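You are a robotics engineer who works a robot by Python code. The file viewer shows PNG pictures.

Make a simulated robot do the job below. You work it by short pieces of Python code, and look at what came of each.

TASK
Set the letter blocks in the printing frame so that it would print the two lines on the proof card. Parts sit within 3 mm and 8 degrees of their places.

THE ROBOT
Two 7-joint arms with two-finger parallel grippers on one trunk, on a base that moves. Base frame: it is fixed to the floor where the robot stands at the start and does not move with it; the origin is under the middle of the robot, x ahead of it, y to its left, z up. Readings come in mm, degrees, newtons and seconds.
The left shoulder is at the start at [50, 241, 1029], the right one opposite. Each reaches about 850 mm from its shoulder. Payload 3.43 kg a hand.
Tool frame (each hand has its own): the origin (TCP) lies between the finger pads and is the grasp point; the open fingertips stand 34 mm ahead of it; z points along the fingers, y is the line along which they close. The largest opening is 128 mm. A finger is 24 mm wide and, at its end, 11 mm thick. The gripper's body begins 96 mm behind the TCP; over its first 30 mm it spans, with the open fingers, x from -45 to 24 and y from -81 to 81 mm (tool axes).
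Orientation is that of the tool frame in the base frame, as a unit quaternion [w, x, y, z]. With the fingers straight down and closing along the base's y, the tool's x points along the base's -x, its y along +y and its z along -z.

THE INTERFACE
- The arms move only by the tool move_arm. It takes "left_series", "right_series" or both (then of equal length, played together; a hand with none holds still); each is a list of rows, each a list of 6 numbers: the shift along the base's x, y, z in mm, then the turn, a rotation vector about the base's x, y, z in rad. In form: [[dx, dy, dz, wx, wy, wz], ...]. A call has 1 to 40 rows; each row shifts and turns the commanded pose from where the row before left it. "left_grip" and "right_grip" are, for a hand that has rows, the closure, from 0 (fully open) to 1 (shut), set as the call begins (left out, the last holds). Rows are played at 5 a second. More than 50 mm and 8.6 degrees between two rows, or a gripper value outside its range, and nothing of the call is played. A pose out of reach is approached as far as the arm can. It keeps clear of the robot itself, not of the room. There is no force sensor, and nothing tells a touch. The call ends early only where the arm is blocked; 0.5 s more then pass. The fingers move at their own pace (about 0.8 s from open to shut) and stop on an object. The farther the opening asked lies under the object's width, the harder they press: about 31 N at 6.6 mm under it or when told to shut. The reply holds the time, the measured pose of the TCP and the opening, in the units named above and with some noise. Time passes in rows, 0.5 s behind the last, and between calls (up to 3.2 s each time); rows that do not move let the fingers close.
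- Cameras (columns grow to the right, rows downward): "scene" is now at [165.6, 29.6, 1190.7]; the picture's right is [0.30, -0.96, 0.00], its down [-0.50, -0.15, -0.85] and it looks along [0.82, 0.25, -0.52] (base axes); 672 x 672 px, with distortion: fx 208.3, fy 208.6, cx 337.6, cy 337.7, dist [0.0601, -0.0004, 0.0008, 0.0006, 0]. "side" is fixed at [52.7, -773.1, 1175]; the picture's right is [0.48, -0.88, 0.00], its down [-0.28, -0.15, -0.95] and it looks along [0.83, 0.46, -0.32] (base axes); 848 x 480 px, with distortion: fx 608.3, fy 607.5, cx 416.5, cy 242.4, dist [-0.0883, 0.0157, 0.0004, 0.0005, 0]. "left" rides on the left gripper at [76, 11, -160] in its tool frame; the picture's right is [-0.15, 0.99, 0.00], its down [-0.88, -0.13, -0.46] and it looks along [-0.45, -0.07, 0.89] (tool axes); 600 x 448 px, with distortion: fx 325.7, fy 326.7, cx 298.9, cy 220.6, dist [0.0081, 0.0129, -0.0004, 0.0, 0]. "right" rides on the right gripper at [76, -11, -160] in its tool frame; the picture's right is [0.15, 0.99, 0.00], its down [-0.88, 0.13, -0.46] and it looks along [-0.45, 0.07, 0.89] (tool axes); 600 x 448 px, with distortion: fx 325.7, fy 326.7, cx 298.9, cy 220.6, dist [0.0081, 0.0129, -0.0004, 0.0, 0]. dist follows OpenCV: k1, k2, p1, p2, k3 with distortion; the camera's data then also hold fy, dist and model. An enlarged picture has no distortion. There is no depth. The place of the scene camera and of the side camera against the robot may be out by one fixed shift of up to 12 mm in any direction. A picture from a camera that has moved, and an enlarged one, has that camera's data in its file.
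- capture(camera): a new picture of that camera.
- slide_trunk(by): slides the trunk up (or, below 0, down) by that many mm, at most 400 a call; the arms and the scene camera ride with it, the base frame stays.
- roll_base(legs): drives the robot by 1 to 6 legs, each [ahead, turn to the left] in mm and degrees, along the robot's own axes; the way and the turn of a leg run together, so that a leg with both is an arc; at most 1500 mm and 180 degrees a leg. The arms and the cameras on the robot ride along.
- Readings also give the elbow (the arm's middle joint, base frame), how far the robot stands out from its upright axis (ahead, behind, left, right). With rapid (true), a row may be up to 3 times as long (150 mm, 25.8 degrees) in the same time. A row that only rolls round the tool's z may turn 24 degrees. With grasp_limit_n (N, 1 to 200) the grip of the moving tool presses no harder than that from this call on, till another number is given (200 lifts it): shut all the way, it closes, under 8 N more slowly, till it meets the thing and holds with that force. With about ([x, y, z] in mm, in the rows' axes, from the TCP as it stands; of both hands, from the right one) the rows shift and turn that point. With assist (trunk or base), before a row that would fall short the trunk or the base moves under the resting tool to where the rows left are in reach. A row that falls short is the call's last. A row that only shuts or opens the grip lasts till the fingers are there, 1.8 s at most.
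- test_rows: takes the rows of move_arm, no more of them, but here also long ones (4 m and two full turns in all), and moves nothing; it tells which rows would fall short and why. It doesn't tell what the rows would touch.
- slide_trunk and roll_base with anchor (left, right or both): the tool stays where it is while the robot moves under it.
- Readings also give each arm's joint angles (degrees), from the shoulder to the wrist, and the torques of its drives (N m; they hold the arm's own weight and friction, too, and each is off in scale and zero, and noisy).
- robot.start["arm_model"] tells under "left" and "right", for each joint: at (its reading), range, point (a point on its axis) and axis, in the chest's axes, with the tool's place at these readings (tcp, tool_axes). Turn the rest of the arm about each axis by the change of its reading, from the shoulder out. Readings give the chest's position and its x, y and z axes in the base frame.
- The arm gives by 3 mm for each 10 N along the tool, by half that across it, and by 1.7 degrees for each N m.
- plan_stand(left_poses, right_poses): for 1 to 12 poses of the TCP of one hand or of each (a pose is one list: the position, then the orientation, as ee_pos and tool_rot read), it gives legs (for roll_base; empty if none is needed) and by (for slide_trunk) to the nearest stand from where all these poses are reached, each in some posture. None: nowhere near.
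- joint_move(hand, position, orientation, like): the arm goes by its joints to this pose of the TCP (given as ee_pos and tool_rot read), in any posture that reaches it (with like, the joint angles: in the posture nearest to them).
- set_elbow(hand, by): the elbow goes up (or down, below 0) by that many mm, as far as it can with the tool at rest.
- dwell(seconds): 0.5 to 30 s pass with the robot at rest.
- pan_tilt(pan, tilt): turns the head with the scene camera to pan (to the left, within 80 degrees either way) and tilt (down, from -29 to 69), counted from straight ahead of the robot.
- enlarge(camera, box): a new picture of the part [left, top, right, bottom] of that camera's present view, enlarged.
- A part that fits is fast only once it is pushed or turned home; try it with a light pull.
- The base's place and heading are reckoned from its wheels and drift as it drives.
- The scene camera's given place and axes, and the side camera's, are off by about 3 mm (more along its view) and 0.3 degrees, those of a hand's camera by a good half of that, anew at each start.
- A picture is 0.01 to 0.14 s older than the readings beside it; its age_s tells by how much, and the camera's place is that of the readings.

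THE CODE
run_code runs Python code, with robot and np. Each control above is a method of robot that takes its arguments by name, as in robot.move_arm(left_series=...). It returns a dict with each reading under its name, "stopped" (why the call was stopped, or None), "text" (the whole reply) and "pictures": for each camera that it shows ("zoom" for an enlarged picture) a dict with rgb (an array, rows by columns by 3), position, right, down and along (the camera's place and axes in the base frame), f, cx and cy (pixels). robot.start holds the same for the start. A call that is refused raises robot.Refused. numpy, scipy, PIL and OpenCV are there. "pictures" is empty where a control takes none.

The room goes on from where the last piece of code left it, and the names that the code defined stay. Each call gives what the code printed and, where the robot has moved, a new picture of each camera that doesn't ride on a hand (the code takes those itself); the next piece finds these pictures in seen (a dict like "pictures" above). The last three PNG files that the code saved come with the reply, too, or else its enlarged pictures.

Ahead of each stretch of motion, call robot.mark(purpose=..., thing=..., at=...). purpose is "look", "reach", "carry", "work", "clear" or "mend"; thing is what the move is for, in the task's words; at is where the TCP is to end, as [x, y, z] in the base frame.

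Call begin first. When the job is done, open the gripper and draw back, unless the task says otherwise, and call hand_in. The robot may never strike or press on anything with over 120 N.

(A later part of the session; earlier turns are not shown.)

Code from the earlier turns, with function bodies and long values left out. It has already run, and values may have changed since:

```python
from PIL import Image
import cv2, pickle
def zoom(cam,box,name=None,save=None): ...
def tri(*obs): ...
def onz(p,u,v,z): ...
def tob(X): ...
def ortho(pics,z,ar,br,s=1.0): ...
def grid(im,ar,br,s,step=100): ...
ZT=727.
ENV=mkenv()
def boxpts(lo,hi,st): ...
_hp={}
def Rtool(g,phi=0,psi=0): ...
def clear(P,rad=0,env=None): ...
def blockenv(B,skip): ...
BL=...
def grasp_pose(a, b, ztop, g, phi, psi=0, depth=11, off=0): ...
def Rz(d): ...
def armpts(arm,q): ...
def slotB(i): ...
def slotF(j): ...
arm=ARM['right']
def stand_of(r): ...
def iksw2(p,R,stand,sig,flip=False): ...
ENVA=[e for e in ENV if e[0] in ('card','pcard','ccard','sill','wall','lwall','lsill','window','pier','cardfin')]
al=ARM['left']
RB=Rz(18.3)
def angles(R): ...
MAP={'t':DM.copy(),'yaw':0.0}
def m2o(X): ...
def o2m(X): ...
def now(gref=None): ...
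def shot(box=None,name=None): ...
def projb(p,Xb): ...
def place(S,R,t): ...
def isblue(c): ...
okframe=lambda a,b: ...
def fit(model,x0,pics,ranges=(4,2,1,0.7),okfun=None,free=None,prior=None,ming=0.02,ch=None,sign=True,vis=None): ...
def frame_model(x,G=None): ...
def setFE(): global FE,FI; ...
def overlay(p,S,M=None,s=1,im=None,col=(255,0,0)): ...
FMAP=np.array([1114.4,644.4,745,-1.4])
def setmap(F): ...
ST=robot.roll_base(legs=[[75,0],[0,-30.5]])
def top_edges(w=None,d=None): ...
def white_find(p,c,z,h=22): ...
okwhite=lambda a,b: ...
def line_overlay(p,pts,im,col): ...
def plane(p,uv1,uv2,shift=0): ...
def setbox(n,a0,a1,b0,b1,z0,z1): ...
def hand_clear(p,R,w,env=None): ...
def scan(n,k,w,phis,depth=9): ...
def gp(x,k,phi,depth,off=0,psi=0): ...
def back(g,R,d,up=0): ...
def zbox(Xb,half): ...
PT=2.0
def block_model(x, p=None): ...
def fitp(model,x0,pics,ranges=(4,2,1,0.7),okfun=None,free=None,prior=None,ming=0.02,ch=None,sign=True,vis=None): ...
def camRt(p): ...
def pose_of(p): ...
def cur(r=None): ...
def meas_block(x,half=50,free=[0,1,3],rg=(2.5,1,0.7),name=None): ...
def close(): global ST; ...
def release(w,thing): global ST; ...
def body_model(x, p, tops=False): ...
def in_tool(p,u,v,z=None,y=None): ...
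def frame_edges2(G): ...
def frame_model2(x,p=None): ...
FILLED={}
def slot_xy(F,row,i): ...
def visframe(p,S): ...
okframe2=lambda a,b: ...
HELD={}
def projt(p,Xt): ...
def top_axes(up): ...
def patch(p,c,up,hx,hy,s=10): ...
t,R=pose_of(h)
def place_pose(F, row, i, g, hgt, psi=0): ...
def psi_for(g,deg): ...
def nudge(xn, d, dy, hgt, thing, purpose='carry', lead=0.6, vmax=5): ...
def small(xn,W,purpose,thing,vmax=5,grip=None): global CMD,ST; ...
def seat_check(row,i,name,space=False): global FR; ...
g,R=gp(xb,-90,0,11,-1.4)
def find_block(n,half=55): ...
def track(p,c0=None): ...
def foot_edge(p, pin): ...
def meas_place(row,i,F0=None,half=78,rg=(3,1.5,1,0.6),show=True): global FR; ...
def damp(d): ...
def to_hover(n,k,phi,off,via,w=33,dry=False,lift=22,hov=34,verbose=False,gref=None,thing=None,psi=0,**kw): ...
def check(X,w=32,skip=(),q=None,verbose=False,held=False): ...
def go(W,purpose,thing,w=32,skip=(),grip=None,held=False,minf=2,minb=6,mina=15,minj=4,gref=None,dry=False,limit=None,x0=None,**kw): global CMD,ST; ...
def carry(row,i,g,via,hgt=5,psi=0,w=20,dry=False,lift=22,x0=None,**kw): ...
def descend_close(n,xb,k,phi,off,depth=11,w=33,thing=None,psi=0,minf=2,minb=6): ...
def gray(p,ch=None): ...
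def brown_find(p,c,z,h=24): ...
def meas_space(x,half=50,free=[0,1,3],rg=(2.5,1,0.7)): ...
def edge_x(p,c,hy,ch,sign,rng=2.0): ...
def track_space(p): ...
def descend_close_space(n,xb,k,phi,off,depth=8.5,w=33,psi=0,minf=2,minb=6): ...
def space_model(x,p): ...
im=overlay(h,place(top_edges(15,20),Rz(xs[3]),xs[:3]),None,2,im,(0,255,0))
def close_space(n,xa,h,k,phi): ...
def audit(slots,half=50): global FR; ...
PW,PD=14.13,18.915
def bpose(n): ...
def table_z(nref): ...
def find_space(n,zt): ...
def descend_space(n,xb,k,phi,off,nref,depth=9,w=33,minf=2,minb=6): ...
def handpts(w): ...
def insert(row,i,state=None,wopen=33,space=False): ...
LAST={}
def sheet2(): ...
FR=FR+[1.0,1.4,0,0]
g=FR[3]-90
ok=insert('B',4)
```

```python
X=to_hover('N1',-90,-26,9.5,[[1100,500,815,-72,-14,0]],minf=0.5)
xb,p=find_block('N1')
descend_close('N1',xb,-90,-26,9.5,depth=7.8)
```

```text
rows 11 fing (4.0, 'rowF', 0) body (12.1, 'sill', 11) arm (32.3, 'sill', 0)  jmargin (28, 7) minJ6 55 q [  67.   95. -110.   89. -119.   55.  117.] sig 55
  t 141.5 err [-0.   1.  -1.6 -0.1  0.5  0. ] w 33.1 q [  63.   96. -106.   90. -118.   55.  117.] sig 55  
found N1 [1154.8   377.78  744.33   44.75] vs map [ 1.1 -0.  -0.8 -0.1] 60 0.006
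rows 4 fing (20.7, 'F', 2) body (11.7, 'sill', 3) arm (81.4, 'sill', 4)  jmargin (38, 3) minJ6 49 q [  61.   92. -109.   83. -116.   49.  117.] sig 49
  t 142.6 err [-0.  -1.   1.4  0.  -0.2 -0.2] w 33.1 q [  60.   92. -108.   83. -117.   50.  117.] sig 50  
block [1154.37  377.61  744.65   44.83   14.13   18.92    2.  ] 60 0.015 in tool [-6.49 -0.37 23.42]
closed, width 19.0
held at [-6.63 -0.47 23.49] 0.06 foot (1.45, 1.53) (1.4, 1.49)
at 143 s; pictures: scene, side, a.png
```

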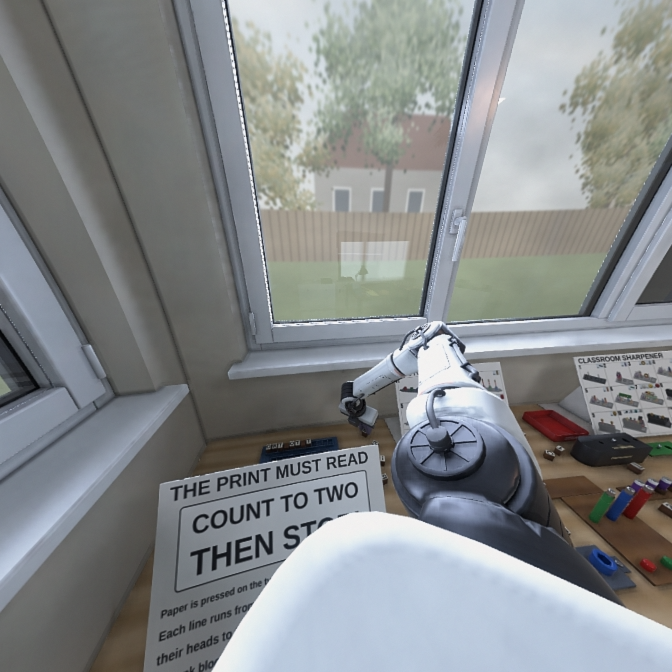

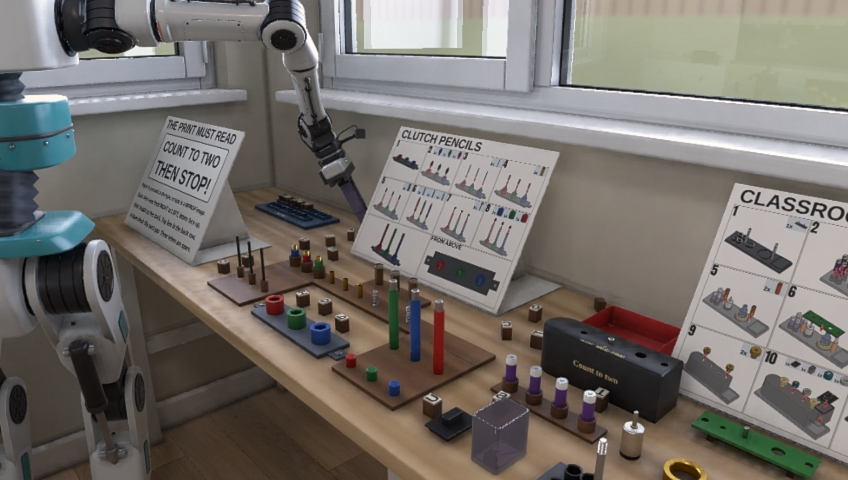

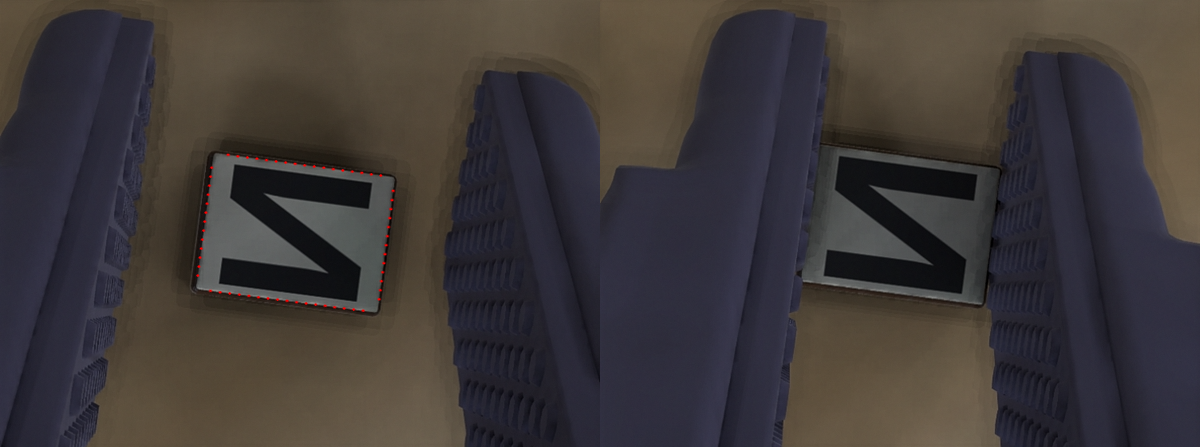

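```python
HELD['fe0']=99;HELD['fc']=0;g=FR[3]-90;x0=now(-45)
X=carry('B',3,g,[list(x0[:3]+[-9,7,24])+[-46,-26,0],[1112,470,810,-70,-26,0]],psi=psi_for(g,1),minf=0.5,lift=0,x0=x0,hgt=6)
ok=insert('B',3)
```

```text
rows 11 fing (26.3, 'set_B4', 11) body (10.8, 'sill', 0) arm (30.9, 'sill', 11) ('held', (26.5, 'set_B4', 11)) jmargin (21, 7) minJ6 54 q [  70.   62.  -96.   58. -100.   87.  150.] sig 73
rows 17 fing (10.3, 'set_B4', 17) body (9.9, 'sill', 1) arm (30.1, 'sill', 14) ('held', (6.7, 'rowB', 17)) jmargin (21, 7) minJ6 49 q [ 68.  60. -97.  54. -99.  84. 149.] sig 71
  t 147.1 err [ 0.6  0.5  0.1 -0.  -0.1  0.4] w 19.0 q [  68.   60.  -96.   54. -100.   84.  150.] sig 71  
frame [1117.36  624.46  738.95   -2.5 ] 151 0.026 | hand [-6.65 -0.47 23.49] slip [-0.02 -0.    0.  ] 0.07 foot (1.4, 1.45) | OFF [ 0.23 -1.03  6.74] yaw 0.01 tilt [-26.09   1.39]
frame [1118.18  623.19  739.1    -2.48] 147 0.023 | hand [-6.65 -0.47 23.49] slip [-0.01  0.   -0.  ] 0.07 foot (1.4, 1.44) | OFF [-0.83  0.27  1.28] yaw -0.01 tilt [-26.08   1.49]
frame [1116.79  624.89  738.93   -2.44] 150 0.022 | hand [-6.68 -0.45 23.6 ] slip [-0.02  0.02  0.11] 0.07 foot (1.4, 1.47) | OFF [0.25 0.03 1.14] yaw 0.02 tilt [-26.02   1.35]
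frame [1116.42  624.19  738.43   -2.39] 144 0.023 | hand [-6.65 -0.46 23.56] slip [ 0.02 -0.01 -0.04] 0.07 foot (1.45, 1.44) | OFF [ 0.18  0.27 -2.12] yaw 0.02 tilt [-26.03   1.41]
frame [1116.78  624.19  739.61   -2.54] 144 0.025 | hand [-6.65 -0.47 23.48] slip [ 0.01 -0.01 -0.08] 0.07 foot (-0.25, 1.61) | OFF [-0.14  0.09 -8.11] yaw 0.02 tilt [-26.1    1.39]
opened 33.1
seated N1 offset [-0.26  0.73 16.03] yaw 0.2 52 0.02
at 151 s; pictures: scene, side, a.png
```

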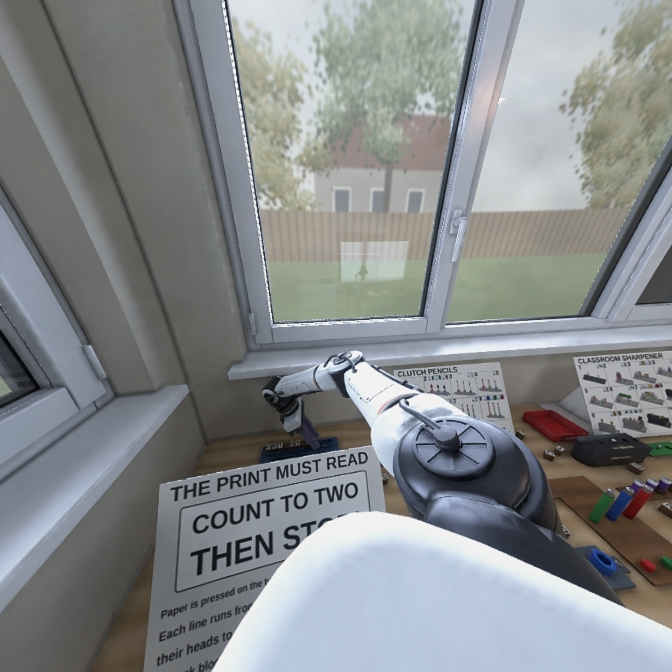

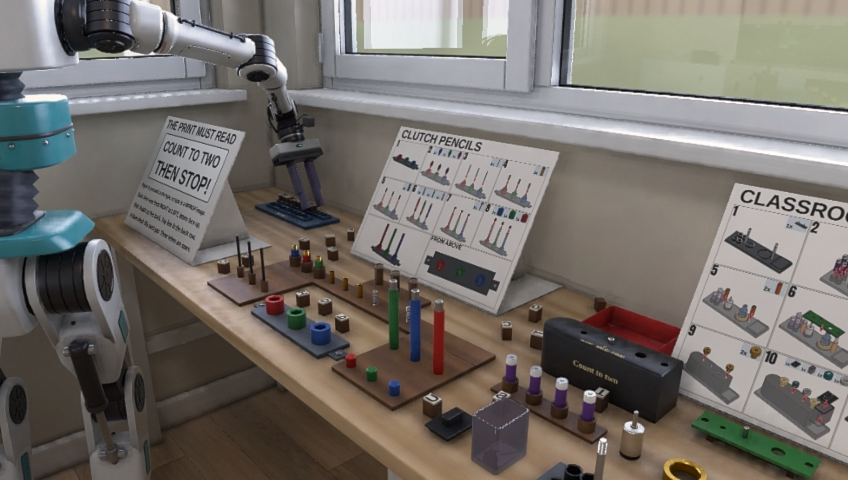

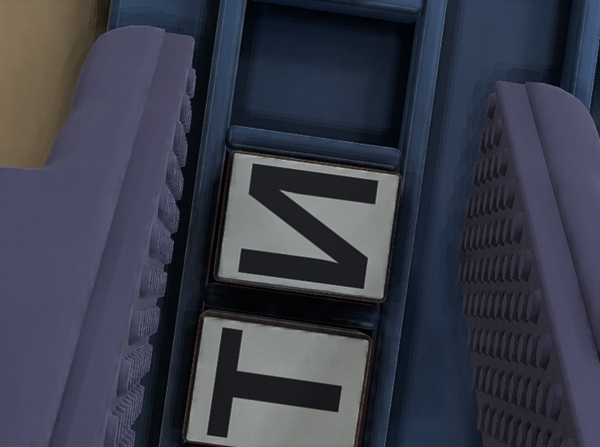

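```python
st=stand_of(ST);P0=np.r_[o2m([st[0],st[1],0])[:2],st[2]-MAP['yaw']];CZ=st[3]+4;print('now in map',P0,CZ)
for n,k,ph in [('sp3',-90,[-15,-18,-21,-24]),('sp3',90,[15,18,21]),('sp3',0,[-20,-24,-28]),('sp3',180,[12,16,20])]: scan(n,k,33 if k%180 else 28,ph,depth=11)
def arc(P,L,T):
    h=np.radians(P[2]);t=np.radians(T)
    if abs(t)<1e-6: return np.array([P[0]+L*np.cos(h),P[1]+L*np.sin(h),P[2]])
    r=L/t;return np.array([P[0]+r*(np.sin(h+t)-np.sin(h)),P[1]-r*(np.cos(h+t)-np.cos(h)),P[2]+T])
def hipgap(P):
    h=np.radians(P[2]);ext=max(x*np.cos(h)-y*np.sin(h) for x,y in [(85,200),(85,-200),(-100,200),(-100,-200),(135,0)])
    return 670-P[0]-ext
def margin(p,R,P,sigs=(55,70)):
    out=99
    for s in sigs:
        q,E=iksw2(p,R,(P[0],P[1],P[2],CZ),s)
        if q is None: return -99
        m=np.minimum(q-arm.rng[:,0],arm.rng[:,1]-q);m[3]=min(q[3]-25,142-q[3]);m[5]=min(m[5],abs(q[5])-12)
        out=min(out,m.min())
    return out
PICK={'U':(-90,0),'O4':(-90,0),'C':(-90,0),'T3':(-90,0),'T4':(180,0),'sp3':(0,-26),'S':(90,0),'H':(90,0),'P':(90,0),'N2':(-90,0),'O3':(-90,-8),'E':(-90,0),'!':(-90,0)}
def pickmargin(n,P):
    a,b,al_=BL[n];k,phi=PICK[n];p,R=grasp_pose(a,b,751,al_+k,phi)
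    m=margin(p,R,P,(55,))
    return m if m<5 else min(m,margin(p-35*R[:,2],R,P,(58,)))
def placemargin(row,i,P,g=-91.4):
    s=slotB(i) if row=='B' else slotF(i);p,R=grasp_pose(*s,761,g,0);return margin(p,R,P,(68,))
for P in [(420,300,100),(420,300,90),(420,350,80),(420,400,70),(420,430,60),(420,480,60)]:
    print(P,'hip',round(hipgap(P)),[(r+str(i),round(placemargin(r,i,P))) for r,i in [('B',0),('B',2),('F',0),('F',4),('F',6),('F',9)]])
    for n in ['U','O4','C','T3','T4','sp3','S','H','P','N2','O3','E','!']:
        cands=sorted([(abs(L)/250+abs(T)/55,L,T) for L in range(-700,201,50) for T in range(-130,61,10)])
        for c,L,T in cands:
            Q=arc(P,L,T)
            if min(hipgap(arc(P,L*f,T*f)) for f in (0.25,0.5,0.75,1))<28: continue
            a,b,_=BL[n];sh=Q[:2]+Rz(Q[2])[:2,:2]@[50,-241]
            if np.hypot(a-sh[0],b-sh[1])>680: continue
            m=pickmargin(n,Q)
            if m>=12: print('   ',n,(L,T),round(c,2),Q.round(),round(m),end=';');break
        else: print('   ',n,'none',end=';')
    print()
```

```text
now in map [419.5812252  562.25401361  60.3102552 ] 1213.4
sp3 -55 -15 [((25.0, 'tray'), (1.3, 'wall')), ((29.3, 'tray'), (-12.1, 'sill')), ((36.8, 'wall'), (-15.2, 'sill'))]
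sp3 -55 -18 [((25.0, 'tray'), (7.5, 'wall')), ((30.1, 'tray'), (-13.4, 'sill')), ((29.4, 'pcard'), (-14.5, 'sill'))]
sp3 -55 -21 [((25.1, 'tray'), (3.7, 'pcard')), ((31.0, 'tray'), (-14.0, 'sill')), ((22.1, 'pcard'), (-11.0, 'sill'))]
sp3 -55 -24 [((25.1, 'tray'), (-2.6, 'pcard')), ((32.0, 'tray'), (-10.2, 'sill')), ((15.0, 'pcard'), (-9.7, 'sill'))]
sp3 125 15 [((23.4, 'tray'), (5.7, 'wall')), ((27.4, 'tray'), (10.1, 'wall')), ((35.9, 'wall'), (0.7, 'pcard'))]
sp3 125 18 [((23.5, 'tray'), (5.3, 'pcard')), ((28.2, 'tray'), (7.6, 'pcard')), ((31.9, 'pcard'), (-2.8, 'pcard'))]
sp3 125 21 [((23.5, 'tray'), (3.7, 'pcard')), ((29.0, 'tray'), (-0.8, 'pcard')), ((24.3, 'pcard'), (-2.4, 'pcard'))]
sp3 35 -20 [((27.4, 'tray'), (14.3, 'sill')), ((27.4, 'tray'), (-3.4, 'sill')), ((34.3, 'tray'), (-4.6, 'sill'))]
sp3 35 -24 [((24.4, 'tray'), (13.8, 'sill')), ((24.5, 'tray'), (8.7, 'sill')), ((30.4, 'tray'), (7.3, 'sill'))]
sp3 35 -28 [((21.6, 'tray'), (22.1, 'sill')), ((21.7, 'tray'), (21.3, 'sill')), ((26.5, 'tray'), (22.5, 'sill'))]
sp3 215 12 [((31.3, 'wall'), (12.0, 'sill')), ((35.5, 'tray'), (15.9, 'sill')), ((41.5, 'wall'), (16.4, 'sill'))]
sp3 215 16 [((31.5, 'wall'), (27.3, 'wall')), ((33.0, 'tray'), (31.1, 'sill')), ((40.6, 'tray'), (23.6, 'sill'))]
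sp3 215 20 [((30.3, 'tray'), (34.8, 'wall')), ((30.4, 'tray'), (43.2, 'wall')), ((36.8, 'tray'), (32.9, 'sill'))]
(420, 300, 100) hip 36 [('B0', 10), ('B2', 4), ('F0', 14), ('F4', 13), ('F6', 19), ('F9', 10)]
    U (0, -70) 1.27 [420. 300.  30.] 12;    O4 (0, -60) 1.09 [420. 300.  40.] 12;    C (0, -50) 0.91 [420. 300.  50.] 12;    T3 (-100, -40) 1.13 [403. 204.  60.] 13;    T4 (-250, -50) 1.91 [357.  66.  50.] 14;    sp3 (-500, -40) 2.73 [ 335. -182.   60.] 16;    S (0, -60) 1.09 [420. 300.  40.] 13;    H (0, -110) 2.0 [420. 300. -10.] 13;    P (0, -70) 1.27 [420. 300.  30.] 13;    N2 (-150, -10) 0.78 [433. 151.  90.] 12;    O3 (0, -90) 1.64 [420. 300.  10.] 13;    E (0, -20) 0.36 [420. 300.  80.] 18;    ! (0, -10) 0.18 [420. 300.  90.] 18;
(420, 300, 90) hip 50 [('B0', 24), ('B2', 25), ('F0', 14), ('F4', 16), ('F6', 18), ('F9', -10)]
    U (0, -60) 1.09 [420. 300.  30.] 12;    O4 (0, -50) 0.91 [420. 300.  40.] 12;    C (0, -40) 0.73 [420. 300.  50.] 12;    T3 (-100, -30) 0.95 [394. 205.  60.] 12;    T4 (-200, -60) 1.89 [325. 135.  30.] 18;    sp3 (-600, -20) 2.76 [ 316. -288.   70.] 16;    S (0, -50) 0.91 [420. 300.  40.] 13;    H (-400, 0) 1.6 [ 420. -100.   90.] 12;    P (0, -60) 1.09 [420. 300.  30.] 13;    N2 (-150, 0) 0.6 [420. 150.  90.] 14;    O3 (0, -80) 1.45 [420. 300.  10.] 13;    E (0, -10) 0.18 [420. 300.  80.] 18;    ! (0, 0) 0.0 [420. 300.  90.] 18;
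(420, 350, 80) hip 38 [('B0', 24), ('B2', 24), ('F0', 13), ('F4', 14), ('F6', 16), ('F9', 3)]
    U (0, -50) 0.91 [420. 350.  30.] 15;    O4 (-300, 0) 1.2 [368.  55.  80.] 13;    C (-100, -20) 0.76 [386. 257.  60.] 12;    T3 (-300, -10) 1.38 [342.  61.  70.] 14;    T4 (-400, -20) 1.96 [284. -24.  60.] 13;    sp3 none;    S (-100, -40) 1.13 [371. 265.  40.] 13;    H (-300, -10) 1.38 [342.  61.  70.] 14;    P (0, -40) 0.73 [420. 350.  40.] 13;    N2 (-200, 10) 0.98 [403. 151.  90.] 16;    O3 (0, -80) 1.45 [420. 350.   0.] 13;    E (0, -10) 0.18 [420. 350.  70.] 21;    ! (0, 0) 0.0 [420. 350.  80.] 21;
(420, 400, 70) hip 33 [('B0', 25), ('B2', 25), ('F0', 14), ('F4', 14), ('F6', 16), ('F9', 5)]
    U (0, -40) 0.73 [420. 400.  30.] 13;    O4 (-500, 20) 2.36 [334. -90.  90.] 12;    C (-250, 0) 1.0 [334. 165.  70.] 13;    T3 (-450, 10) 1.98 [304. -34.  80.] 12;    T4 (-500, 0) 2.0 [249. -70.  70.] 12;    sp3 none;    S (-50, -50) 1.11 [386. 366.  20.] 13;    H (-100, -30) 0.95 [363. 319.  40.] 15;    P (0, -40) 0.73 [420. 400.  30.] 19;    N2 (0, -70) 1.27 [420. 400.   0.] 12;    O3 (0, -80) 1.45 [420. 400. -10.] 14;    E (0, 0) 0.0 [420. 400.  70.] 18;    ! (0, 0) 0.0 [420. 400.  70.] 25;
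(420, 430, 60) hip 34 [('B0', 27), ('B2', 27), ('F0', 16), ('F4', 17), ('F6', 20), ('F9', -99)]
    U (-100, -20) 0.76 [356. 354.  40.] 12;    O4 none;    C (-400, 20) 1.96 [284.  56.  80.] 12;    T3 (-600, 30) 2.95 [ 266. -143.   90.] 13;    T4 none;    sp3 none;    S (-400, 0) 1.6 [220.  84.  60.] 14;    H (0, -20) 0.36 [420. 430.  40.] 12;    P (0, -30) 0.55 [420. 430.  30.] 19;    N2 (0, -60) 1.09 [420. 430.   0.] 13;    O3 (0, -70) 1.27 [420. 430. -10.] 13;    E (0, 0) 0.0 [420. 430.  60.] 23;    ! (0, 0) 0.0 [420. 430.  60.] 34;
(420, 480, 60) hip 34 [('B0', 29), ('B2', 28), ('F0', 18), ('F4', 16), ('F6', 17), ('F9', 17)]
    U (-50, -50) 1.11 [380. 452.  10.] 15;    O4 none;    C (-650, 30) 3.15 [ 254. -141.   90.] 13;    T3 none;    T4 none;    sp3 none;    S (-600, -10) 2.58 [ 76. -11.  50.] 12;    H (0, -20) 0.36 [420. 480.  40.] 14;    P (0, -30) 0.55 [420. 480.  30.] 19;    N2 (0, -60) 1.09 [420. 480.   0.] 13;    O3 (0, -80) 1.45 [420. 480. -20.] 13;    E (0, 0) 0.0 [420. 480.  60.] 20;    ! (0, 0) 0.0 [420. 480.  60.] 30;
at 151 s; pictures: none, as the robot has not moved
```

```python
def stand_map():
    st=stand_of(ST);return np.r_[o2m([st[0],st[1],0])[:2],st[2]-MAP['yaw']]
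def travel(g,z=925,xy=(250,-600),phi=0):
    st=stand_of(ST);return list(np.array([st[0],st[1]])+Rz(st[2])[:2,:2]@xy)+[z,g,phi,0]
def sweep(legs,w=33,held=False,x=None,q=None):
    st=stand_of(ST);P=stand_map();x=now(0) if x is None else x;q=np.array(ST['right_joint angles']) if q is None else q
    R=Rtool(*x[3:]);Rb=Rz(st[2]);o=np.array([st[0],st[1],0]);pr=Rb.T@(x[:3]-o);Rr=Rb.T@R;AP,rad=armpts(arm,q);AP=AP+[0,0,st[3]]
    LP=al.fk(np.array(ST['left_joint angles']));LPts=np.array([LP[2][3],LP[2][5],LP[0]])+[0,0,st[3]]
    env=ENV+blockenv(BL,[HELD.get('n')] if held else []);res=[];dz=np.array([0,0,-MAP['t'][2]])
    for L,T in legs:
        for f in np.linspace(0,1,2+int(abs(L)/30+abs(T)/3)):
            Q=arc(P,L*f,T*f);Rq=Rz(Q[2]);oq=np.array([Q[0],Q[1],0])+dz
            fi,bd=hand_clear(Rq@pr+oq,Rq@Rr,w,env);hb=clear(boxpts((-11,-11,20),(11,11,50),8)@(Rq@Rr).T+Rq@pr+oq,0,env) if held else (99,None)
            res.append((min(fi,hb,key=lambda v:v[0]),bd,clear(AP[:-3]@Rq.T+oq,rad[:-3],ENVA),clear(LPts@Rq.T+oq,np.array([70,60,90]),ENVA),(round(hipgap(Q)),'hip')))
        P=arc(P,L,T)
    out=[min([r[k] for r in res],key=lambda v:v[0]) for k in range(5)];print('sweep',out,'end',P.round(),'hand',(Rq@pr+oq).round());return out,Rq@pr+oq
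def drive(legs,purpose,thing,w=33,held=False,minc=25):
    global ST
    out,pe=sweep(legs,w,held);assert min(o[0] for o in out)>=minc,'sweep'
    robot.mark(purpose=purpose,thing=thing,at=[float(v) for v in (RB.T@m2o(pe)).round()])
    ST=robot.roll_base(legs=[[float(a),float(b)] for a,b in legs])
    print('drove t',ST['t'],ST['stopped'],[l for l in ST['text'].split('\n') if 'short' in l or 'bump' in l],'stand',stand_map().round(1))
    assert not ST['stopped']
x0=now(-92)
Wp=[x0+[0,-2,24,0,0,0],[1095,530,840,-62,-14,0],travel(-25)]
X=go(Wp,'reach','letter block U',x0=x0,dry=True)
o=check(X,33);_=sweep([[0,29.7],[-262,0],[0,-68]],x=X[-1],q=o[-1])
```

```text
rows 14 fing (2.9, 'rowF', 0) body (13.4, 'sill', 2) arm (31.7, 'sill', 2)  jmargin (22, 7) minJ6 71 q [ 75. 110. -89. 102. -88.  76.  76.] sig 78
rows 14 fing (2.8, 'rowF', 0) body (13.4, 'sill', 2) arm (31.7, 'sill', 2)  jmargin (22, 7) minJ6 71 q [ 75. 110. -89. 102. -88.  76.  76.] sig 78
sweep [(31.7, 'pcard'), (44.1, 'sill'), (148.9, 'sill'), (52.9, 'lsill'), (33, 'hip')] end [420. 300.  22.] hand [ 876. -162.  930.]
at 151 s; pictures: none, as the robot has not moved
```

```python
Wp=[x0+[0,-2,24,0,0,0],[1085,530,840,-55,-14,0],travel(38)]
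X=go(Wp,'reach','letter block U',x0=x0,minf=0.5)
drive([[0,29.7],[-262,0],[0,-68]],'reach','letter block U')
def ortho_now(ar,br,z,s=2.0,pics=None):
    pics=pics or [shot()];return grid(ortho(pics,z,ar,br,s),ar,br,s,50)
p=shot();t,R=pose_of(p);print(t.round(),angles(R).round(1))
im=None
for n in BL:
    im=overlay(p,block_model(bpose(n)),None,2,im)
Image.fromarray(im).save('a.png')
```

```text
rows 21 fing (2.9, 'rowF', 0) body (13.4, 'sill', 2) arm (31.7, 'sill', 2)  jmargin (22, 7) minJ6 66 q [ 74. 110. -89. 102. -88.  76.  13.] sig 77
  t 155.8 err [ 0.3 -0.9 -1.9 -0.1 -0.3  0.2] w 33.1 q [ 74. 111. -89. 102. -87.  75.  13.] sig 77  
sweep [(23.1, 'pcard'), (49.3, 'sill'), (147.2, 'sill'), (52.7, 'lsill'), (32, 'hip')] end [420. 300.  22.] hand [ 876. -163.  928.]
Traceback (most recent call last):
  File "code93", line 4, in <module>
    drive([[0,29.7],[-262,0],[0,-68]],'reach','letter block U')
    ~~~~~^^^^^^^^^^^^^^^^^^^^^^^^^^^^^^^^^^^^^^^^^^^^^^^^^^^^^^
  File "code92", line 20, in drive
    out,pe=sweep(legs,w,held);assert min(o[0] for o in out)>=minc,'sweep'
                                     ^^^^^^^^^^^^^^^^^^^^^^^^^^^^
AssertionError: sweep
at 156 s; pictures: scene, side
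```

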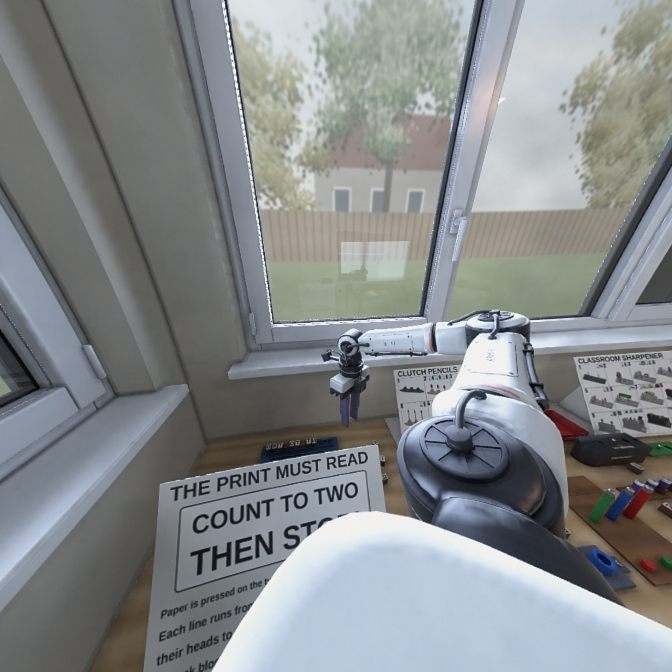

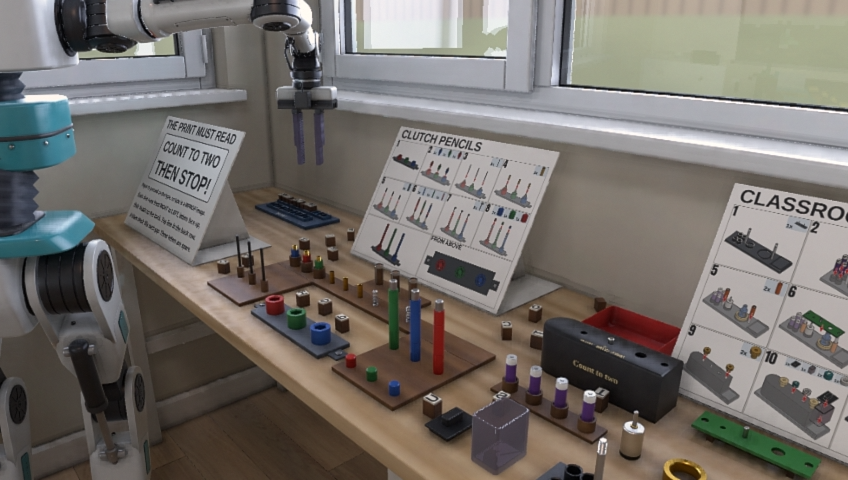

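```python
drive([[0,27.5],[-262,0],[0,-65]],'reach','letter block U')
def ortho_now(ar,br,z,s=2.0,pics=None):
    pics=pics or [shot()];return grid(ortho(pics,z,ar,br,s),ar,br,s,50)
def look(save='a.png'):
    p=shot();t,R=pose_of(p);print(t.round(),angles(R).round(1));im=cv2.resize(p['rgb'],None,fx=2,fy=2,interpolation=cv2.INTER_CUBIC)
    for n in BL:
        if n!=HELD.get('n'): im=overlay(p,block_model(bpose(n)),None,2,im)
    Image.fromarray(im[:660]).save(save);return p
p=look()
```

```text
sweep [(31.6, 'pcard'), (49.5, 'sill'), (147.4, 'sill'), (52.7, 'lsill'), (32, 'hip')] end [410. 300.  23.] hand [ 872. -156.  928.]
drove t 161.7 None [] stand [408.2 308.5  24.1]
[ 867. -151.  923.] [ 1.8 -0.1  0.1]
at 162 s; pictures: scene, side, a.png
```

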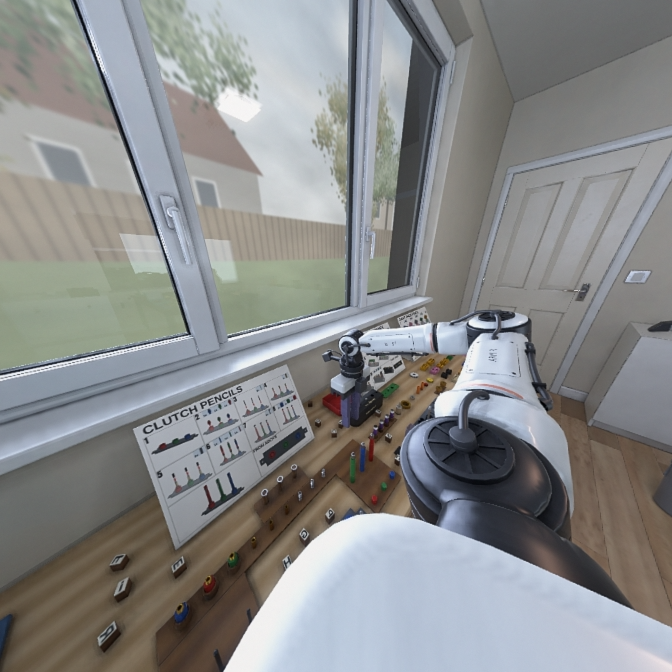

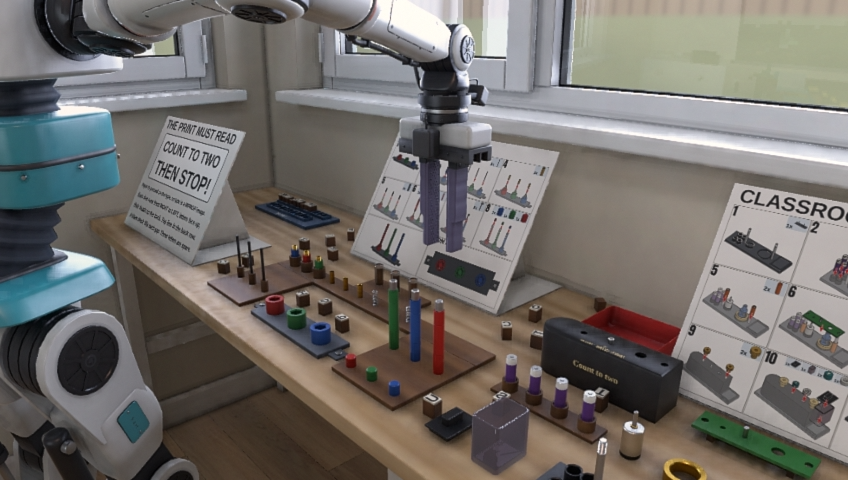

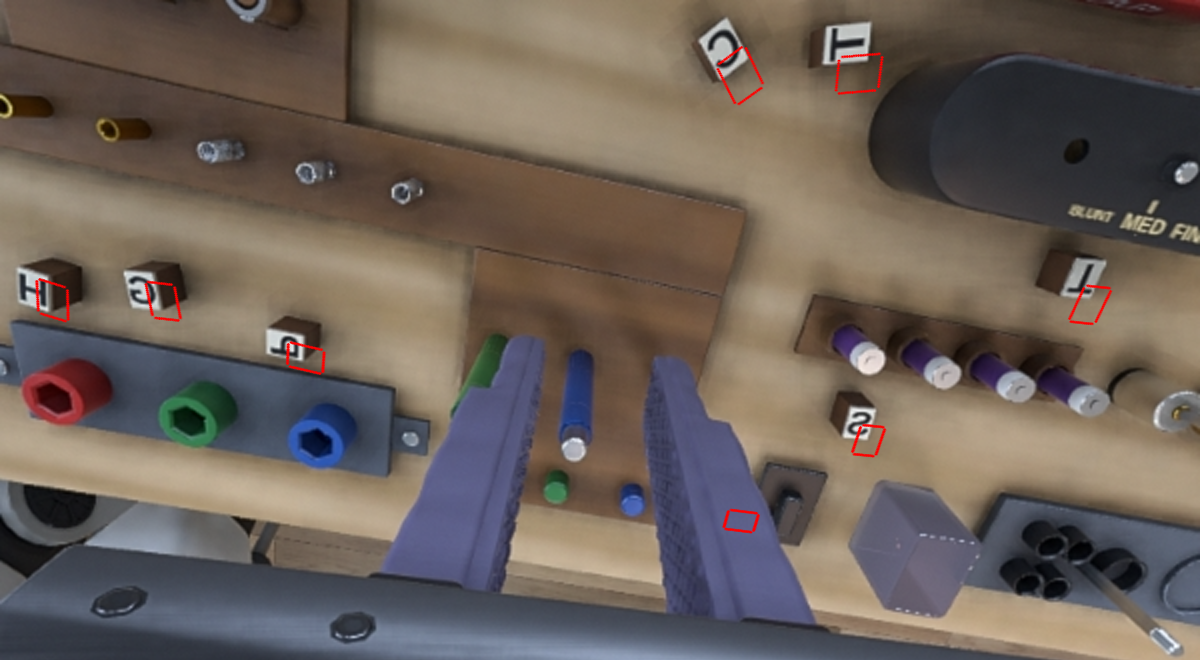

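```python
def localize(names,update=True,h=34,yaw=True):
    A=[];B=[];Z=[];F={}
    for n in names:
        xb=bpose(n);p=shot(zbox(xb[:3],55));f=white_find(p,xb,xb[2],h=h)
        if f is None: print(n,'not seen');continue
        al_=(f[2]-xb[3]+90)%180-90+xb[3]
        xa,ia=fitp(block_model,[f[0],f[1],xb[2],al_,PW,PD,PT],[p],ranges=(2,1,0.7),okfun=okwhite,free=[0,1,3])
        if ia['n']<40 or ia['med']>0.12 or abs(xa[3]-xb[3])>15: print(n,'poor',ia['n'],ia['med'],xa.round(1));continue
        A.append(BL[n][:2]);B.append(xa[:2]);F[n]=xa
    A=np.array(A,float);B=np.array(B);assert len(A)>=1
    if yaw and len(A)>1 and np.ptp(A,axis=0).max()>90:
        a=A-A.mean(0);b=B-B.mean(0);MAP['yaw']=float(np.degrees(np.arctan2((a[:,0]*b[:,1]-a[:,1]*b[:,0]).sum(),(a*b).sum())))
    MAP['t'][:2]=B.mean(0)-Rz(MAP['yaw'])[:2,:2]@A.mean(0)
    print('map',MAP['t'].round(1),round(MAP['yaw'],2),'stand',stand_map().round(1),'resid',{n:(o2m(x[:3])[:2]-BL[n][:2]).round(1).tolist() for n,x in F.items()})
    if update:
        for n,x in F.items(): BL[n]=(*o2m(x[:3])[:2].round(1),round(x[3]-MAP['yaw'],1))
    return F
HELD.clear()
F=localize(['H','G','P','C','T3','S','T4'])
print({n:tuple(float(v) for v in BL[n]) for n in BL})
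pl=shot([350,170,470,300],'lid');p4=shot([500,90,600,170],'T4v')
m=lambda p,u,v,z: o2m(tob(onz(p,u,v,z))).round(1)
print('blue pen top',m(p,574/2,447/2,840),'lid corners',[m(p,u/2,v/2,733) for u,v in [(768,462),(826,471),(800,545)]])
Image.fromarray(np.hstack([pl['rgb'][:447],p4['rgb'][:447]])).save('a.png')
```

```text
H not seen
map [-5.  -0.2 -5.2] -0.38 stand [406.5 305.1  23.4] resid {'G': [-1.2, 1.0], 'P': [-0.3, 2.1], 'C': [0.5, -0.8], 'T3': [1.1, -1.9], 'S': [-1.2, -0.1], 'T4': [1.1, -0.4]}
{'F': (1097.2, 378.6, 48.0), '!': (1036.9, 376.0, 159.3), 'R': (979.5, 393.3, 99.2), 'E': (989.0, 297.0, 90.0), 'N2': (834.0, 385.0, 12.0), 'O3': (781.0, 383.0, 110.0), 'H': (811.0, 139.0, -8.0), 'G': (820.8, 85.0, 5.6), 'P': (804.7, 14.1, -92.7), 'O4': (1065.0, -175.0, 5.0), 'C': (980.5, -181.8, 46.7), 'T3': (992.1, -234.9, 105.2), 'sp3': (1178.0, -229.0, 35.0), 'T4': (916.1, -390.4, 185.3), 'S': (816.8, -308.1, 5.8), 'U': (750.0, -252.0, 93.0)}
blue pen top [ 821.5 -144.7  845.2] lid corners [array([ 777.8, -269.2,  738.2]), array([ 778.3, -306.2,  738.2]), array([ 722.1, -308.4,  738.2])]
at 162 s; pictures: a.png
```

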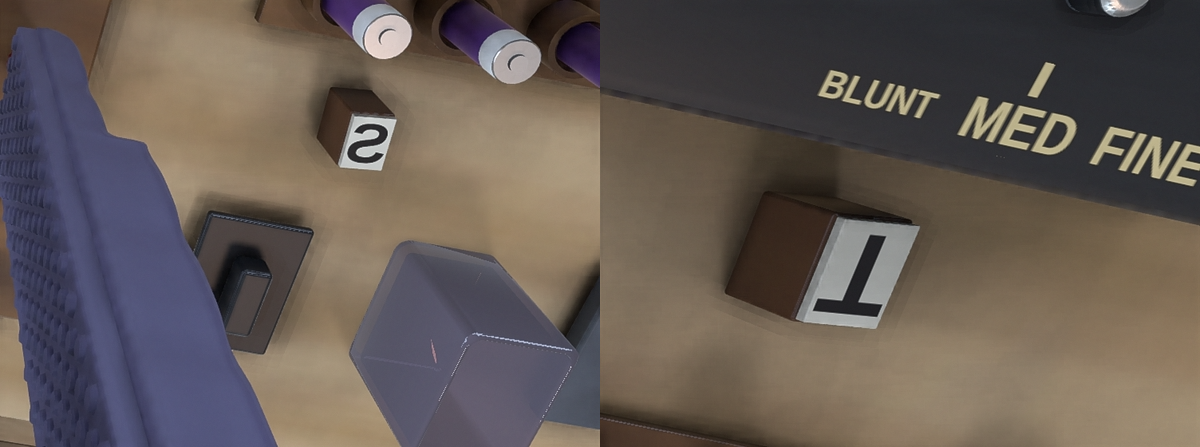

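```python
MAP['t'][2]=-4.7
t,R=cur();u=bpose('U')
X=to_hover('U',-90,0,4.6,[[u[0]+22,u[1]+8,905,2,0,0],[u[0]+5,u[1],850,2,0,0]],w=28,lift=0,grip=28,hov=36)
xb,p=find_block('U')
pl=shot(zbox(xb[:3]+[0,-20,0],75),'lid2')
T('knob far-left top',('lid',250,271),('lid2',0,0)) if False else None
Image.fromarray(cv2.resize(pl['rgb'],None,fx=1.5,fy=1.5)).save('a.png')
```

```text
rows 10 fing (24.7, 'U', 10) body (71.4, 'pen2', 10) arm (326.8, 'sill', 0)  jmargin (19, 2) minJ6 51 q [  79.  121. -119.   94.  -86.   51.   -9.] sig 57
  t 164.0 err [ 1.  -2.9 -0.9 -0.3 -0.1  0.3] w 28.2 q [  79.  121. -119.   93.  -85.   51.  -10.] sig 57  
found U [ 744.81 -260.01  745.85   92.16] vs map [ 1.4 -2.9  0.  -0.5] 60 0.006
at 164 s; pictures: scene, side, a.png
```

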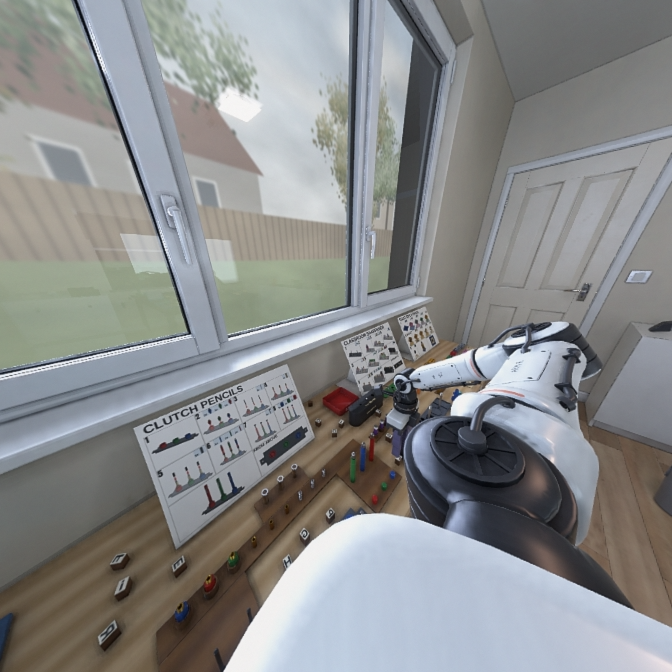

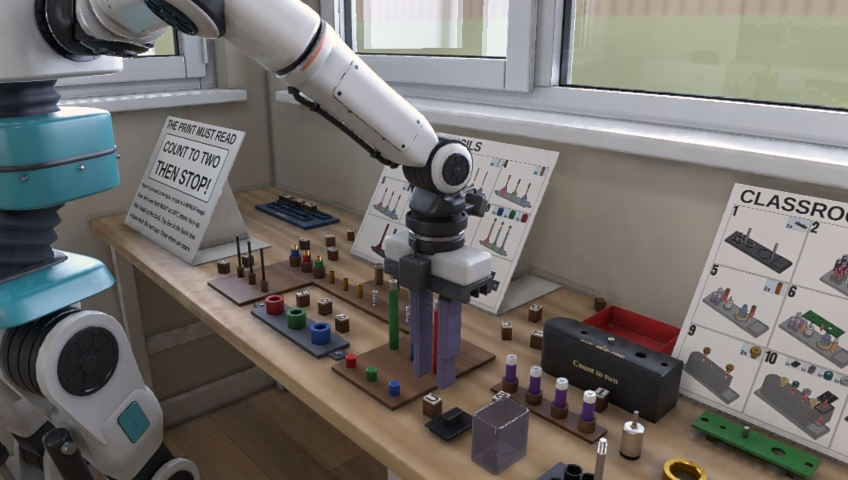

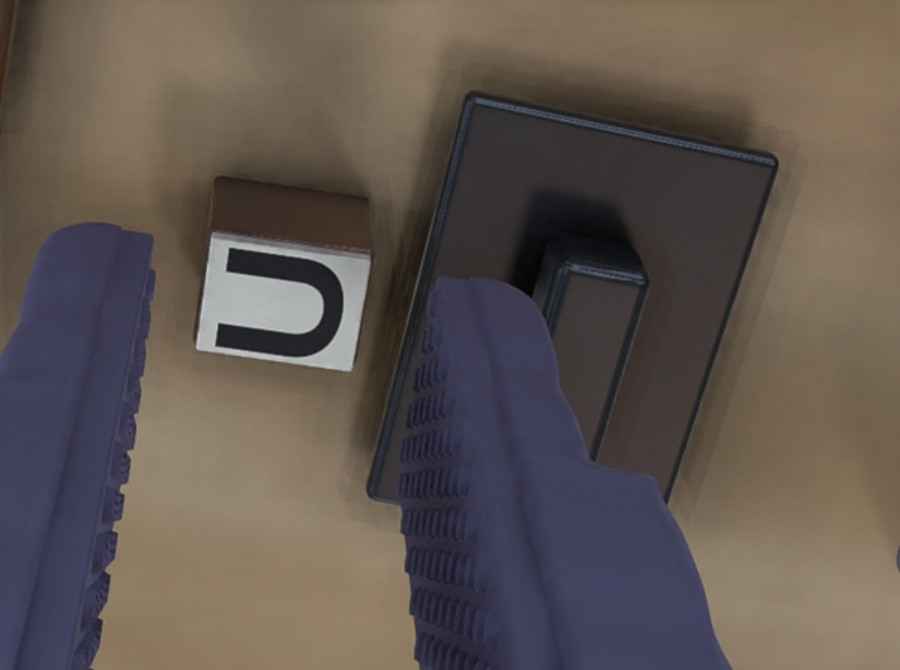

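```python
for n,a,b in [('lid BL',(209,212),(470,93)),('lid BR',(314,229),(778,158)),('knob BR',(272,275),(649,279)),('knob BL',(244,269),(563,264))]:
    X_,e=tri(('lid',*a),('lid2',b[0]/1.5,b[1]/1.5));Xb=tob(X_);print(n,Xb,e,'rel U top',(Xb-xb[:3]).round(1))
print([ (tob(onz('lid2',563/1.5,264/1.5,z))-xb[:3]).round(1) for z in (735,745)])
sv=zoom('side',[405,375,495,450],'Uside','a.png')
```

```text
lid BL [ 768.  -277.6  726.8] [1.5, 1.5] rel U top [ 23.2 -17.6 -19. ]
lid BR [ 768.  -316.8  727.7] [1.1, 1.1] rel U top [ 23.2 -56.8 -18.1]
knob BR [ 753.3 -302.3  739.8] [1.3, 1.3] rel U top [  8.5 -42.3  -6. ]
knob BL [ 752.6 -292.3  737.7] [1.0, 1.0] rel U top [  7.8 -32.3  -8.1]
[array([  7.8, -33.6, -10.8]), array([ 10.9, -31.5,  -0.8])]
at 164 s; pictures: a.png
```

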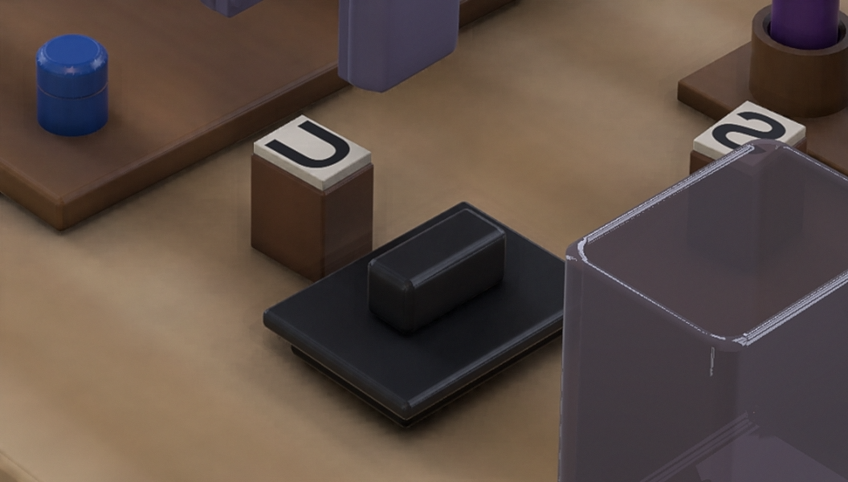

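```python
ub=BL['U'][1];setbox('lid',720,776,ub-58,ub-16,ZT,736);setbox('lidknob',734,762,ub-43,ub-31,ZT,748)
descend_close('U',xb,-90,0,4.6,depth=10.5,w=28)
```

```text
rows 4 fing (4.0, 'lid', 4) body (43.9, 'pen2', 4) arm (380.6, 'pcard', 4)  jmargin (20, 3) minJ6 46 q [  82.  117. -127.   89.  -84.   46.  -10.] sig 52
  t 165.1 err [-0.5  1.4  1.5  0.2 -0.2 -0.3] w 28.2 q [  83.  117. -128.   90.  -86.   46.  -10.] sig 53  
block [ 744.74 -258.88  745.77   92.21   14.13   18.92    2.  ] 60 0.006 in tool [-4.32  0.16 25.06]
closed, width 19.2
held at [-4.22 -0.41 24.81] 0.15 foot (-0.1, 0.21) (-0.05, 0.19)
at 166 s; pictures: scene, side, a.png
```

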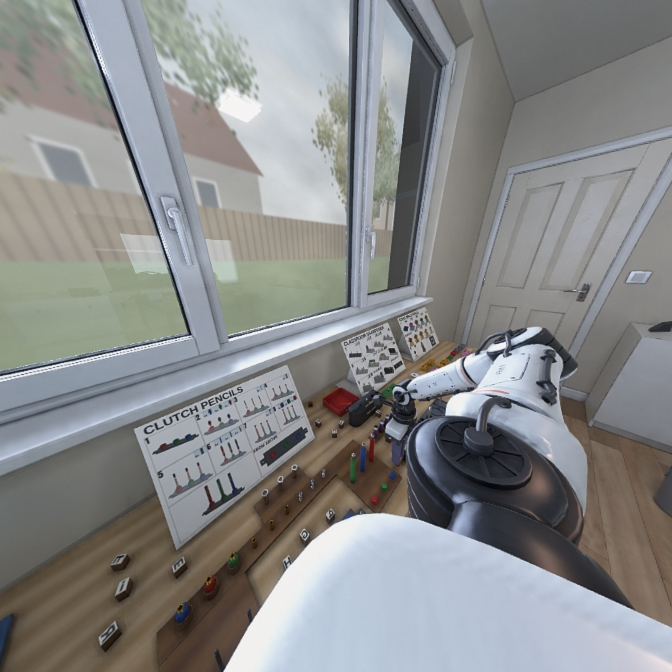

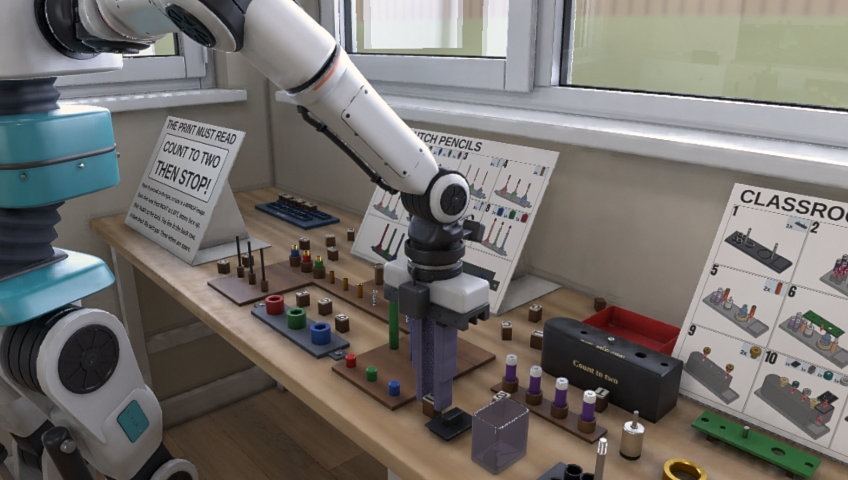

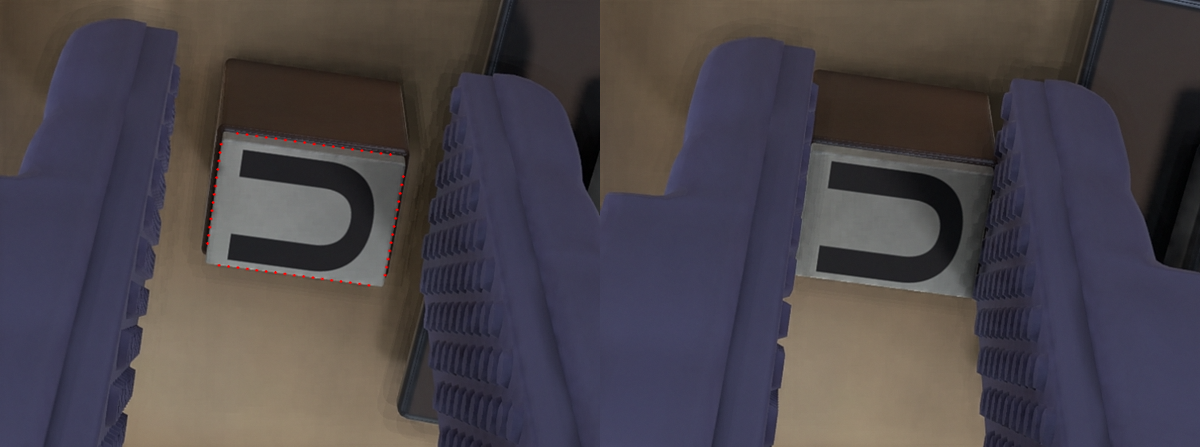

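```python
def handmask(p,w):
    m=np.ones(p['rgb'].shape[:2],np.uint8)
    for lo,hi in [((-16,w/2-1,-96),(13,w/2+20,36)),((-16,-w/2-20,-96),(13,-w/2+1,36)),((-24,-80,-125),(26,80,-94)),((-16,-12,15),(13,12,50))]:
        c=np.array([[x,y,z] for x in (lo[0],hi[0]) for y in (lo[1],hi[1]) for z in (lo[2],hi[2])],float)
        cv2.fillConvexPoly(m,cv2.convexHull(np.clip(projt(p,c),-3000,3000).astype(np.int32)),0)
    m[330:]=0;return m
def find_frame(w=20,rng=28,save=True):
    global FR
    F0=np.r_[m2o(FMAP[:3]),FMAP[3]+MAP['yaw']];p=shot();m=handmask(p,w)
    q=dict(p);c=p['rgb'].reshape(-1,3).astype(float);bl=isblue(c).reshape(m.shape)
    q['rgb']=np.stack([bl*255,m*255,m*0],2).astype(np.uint8)
    ar=(round(F0[0])-90,round(F0[0])+90);br=(round(F0[1])-175,round(F0[1])+175);o=ortho([q],F0[2]-8,ar,br,1.0)
    B=o[...,0]>127;V=o[...,1]>200;aa,bb=np.meshgrid(np.arange(ar[1],ar[0],-1.),np.arange(br[1],br[0],-1.),indexing='ij');pts=np.stack([aa[V],bb[V]],1);Bv=B[V]
    best=[]
    for da in np.arange(-rng,rng+1,2.):
        for db in np.arange(-rng,rng+1,2.):
            u=(pts-F0[:2]-[da,db])@Rz(F0[3])[:2,:2];ins=(np.abs(u[:,0]+2.8)<51.5)&(np.abs(u[:,1])<133)
            best.append((2*(Bv&~ins).sum()+(~Bv&ins).sum(),da,db))
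    best.sort();_,da,db=best[0];F1=F0+[da,db,0,0]
    ps=[shot(zbox(F1[:3]+Rz(F1[3])@[-5,v,0],85)) for v in (-85,-10)]
    F,inf=fitp(frame_model2,F1,ps,ranges=(4,3,2,1,0.7),okfun=okframe2,vis=visframe,free=[0,1,3])
    F,inf=fitp(frame_model2,F,ps,ranges=(1,0.7),okfun=okframe2,vis=visframe,prior=[0.003,0.003,0.3,0.003])
    print('coarse',da,db,'blue px',Bv.sum(),'frame',F.round(2),'vs odometry',(F-F0).round(1),inf['n'],inf['med'])
    if save:
        im=overlay(p,frame_model2(F,p),None,1.5)[:500]
        for (r_,i_),nm in FILLED.items(): im=overlay(p,block_model(np.r_[slot_xy(F,r_,i_)+[0,0,16],F[3]]),None,1.5,im,(0,255,0))
        Image.fromarray(im).save('a.png')
    assert inf['n']>50 and inf['med']<0.1 and np.abs(F[:2]-F1[:2]).max()<5
    FR=F;setmap(F);print('stand',stand_map().round(1))
def lift_travel(g,via=None,w=20,up=60,**kw):
    x0=now(g if via is None else via[0][3])
    return go([x0+[0,0,up,0,0,0]]+(via or [])+[travel(g,phi=x0[4])],'carry',HELD['thing'],w=w,skip=[HELD['n']],held=True,x0=x0,**kw)
x0=now(0)
X=go([x0+[0,0,50,0,0,0],x0+[8,0,135,-35,0,0],travel(-100,xy=(250,-592))],'carry',HELD['thing'],w=20,skip=['U'],held=True,x0=x0)
o=check(X[3:],20,['U'],held=True)
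drive([[0,90-stand_map()[2]]],'carry',HELD['thing'],w=20,held=True)
find_frame()
```

```text
rows 18 fing (5.5, 'lid', 0) body (45.6, 'pen2', 0) arm (327.4, 'sill', 18) ('held', (5.9, 'lid', 0)) jmargin (18, 2) minJ6 45 q [ 68. 111. -85. 104. -86.  73. 116.] sig 74
  t 170.4 err [ 0.6 -0.7  0.1 -0.1  0.2  0.2] w 19.2 q [ 68. 111. -85. 104. -86.  74. 116.] sig 75  
rows 15 fing (45.7, 'pen2', 9) body (89.1, 'pen2', 0) arm (327.5, 'sill', 15) ('held', (33.7, 'pen2', 10)) jmargin (19, 2) minJ6 51 q [ 58. 111. -78. 104. -83.  70. 116.] sig 70
sweep [(43.6, 'pcard'), (57.8, 'card'), (163.3, 'sill'), (115.7, 'lsill'), (47, 'hip')] end [406. 305.  90.] hand [999. 557. 930.]
drove t 173.7 None [] stand [406.3 305.   88.5]
coarse 2.0 -10.0 blue px 20120 frame [1113.55  627.85  741.81   -2.5 ] vs odometry [-0.1 -9.   1.5 -0.7] 346 0.029
stand [410.5 305.1  89.2]
at 174 s; pictures: scene, side, a.png
```

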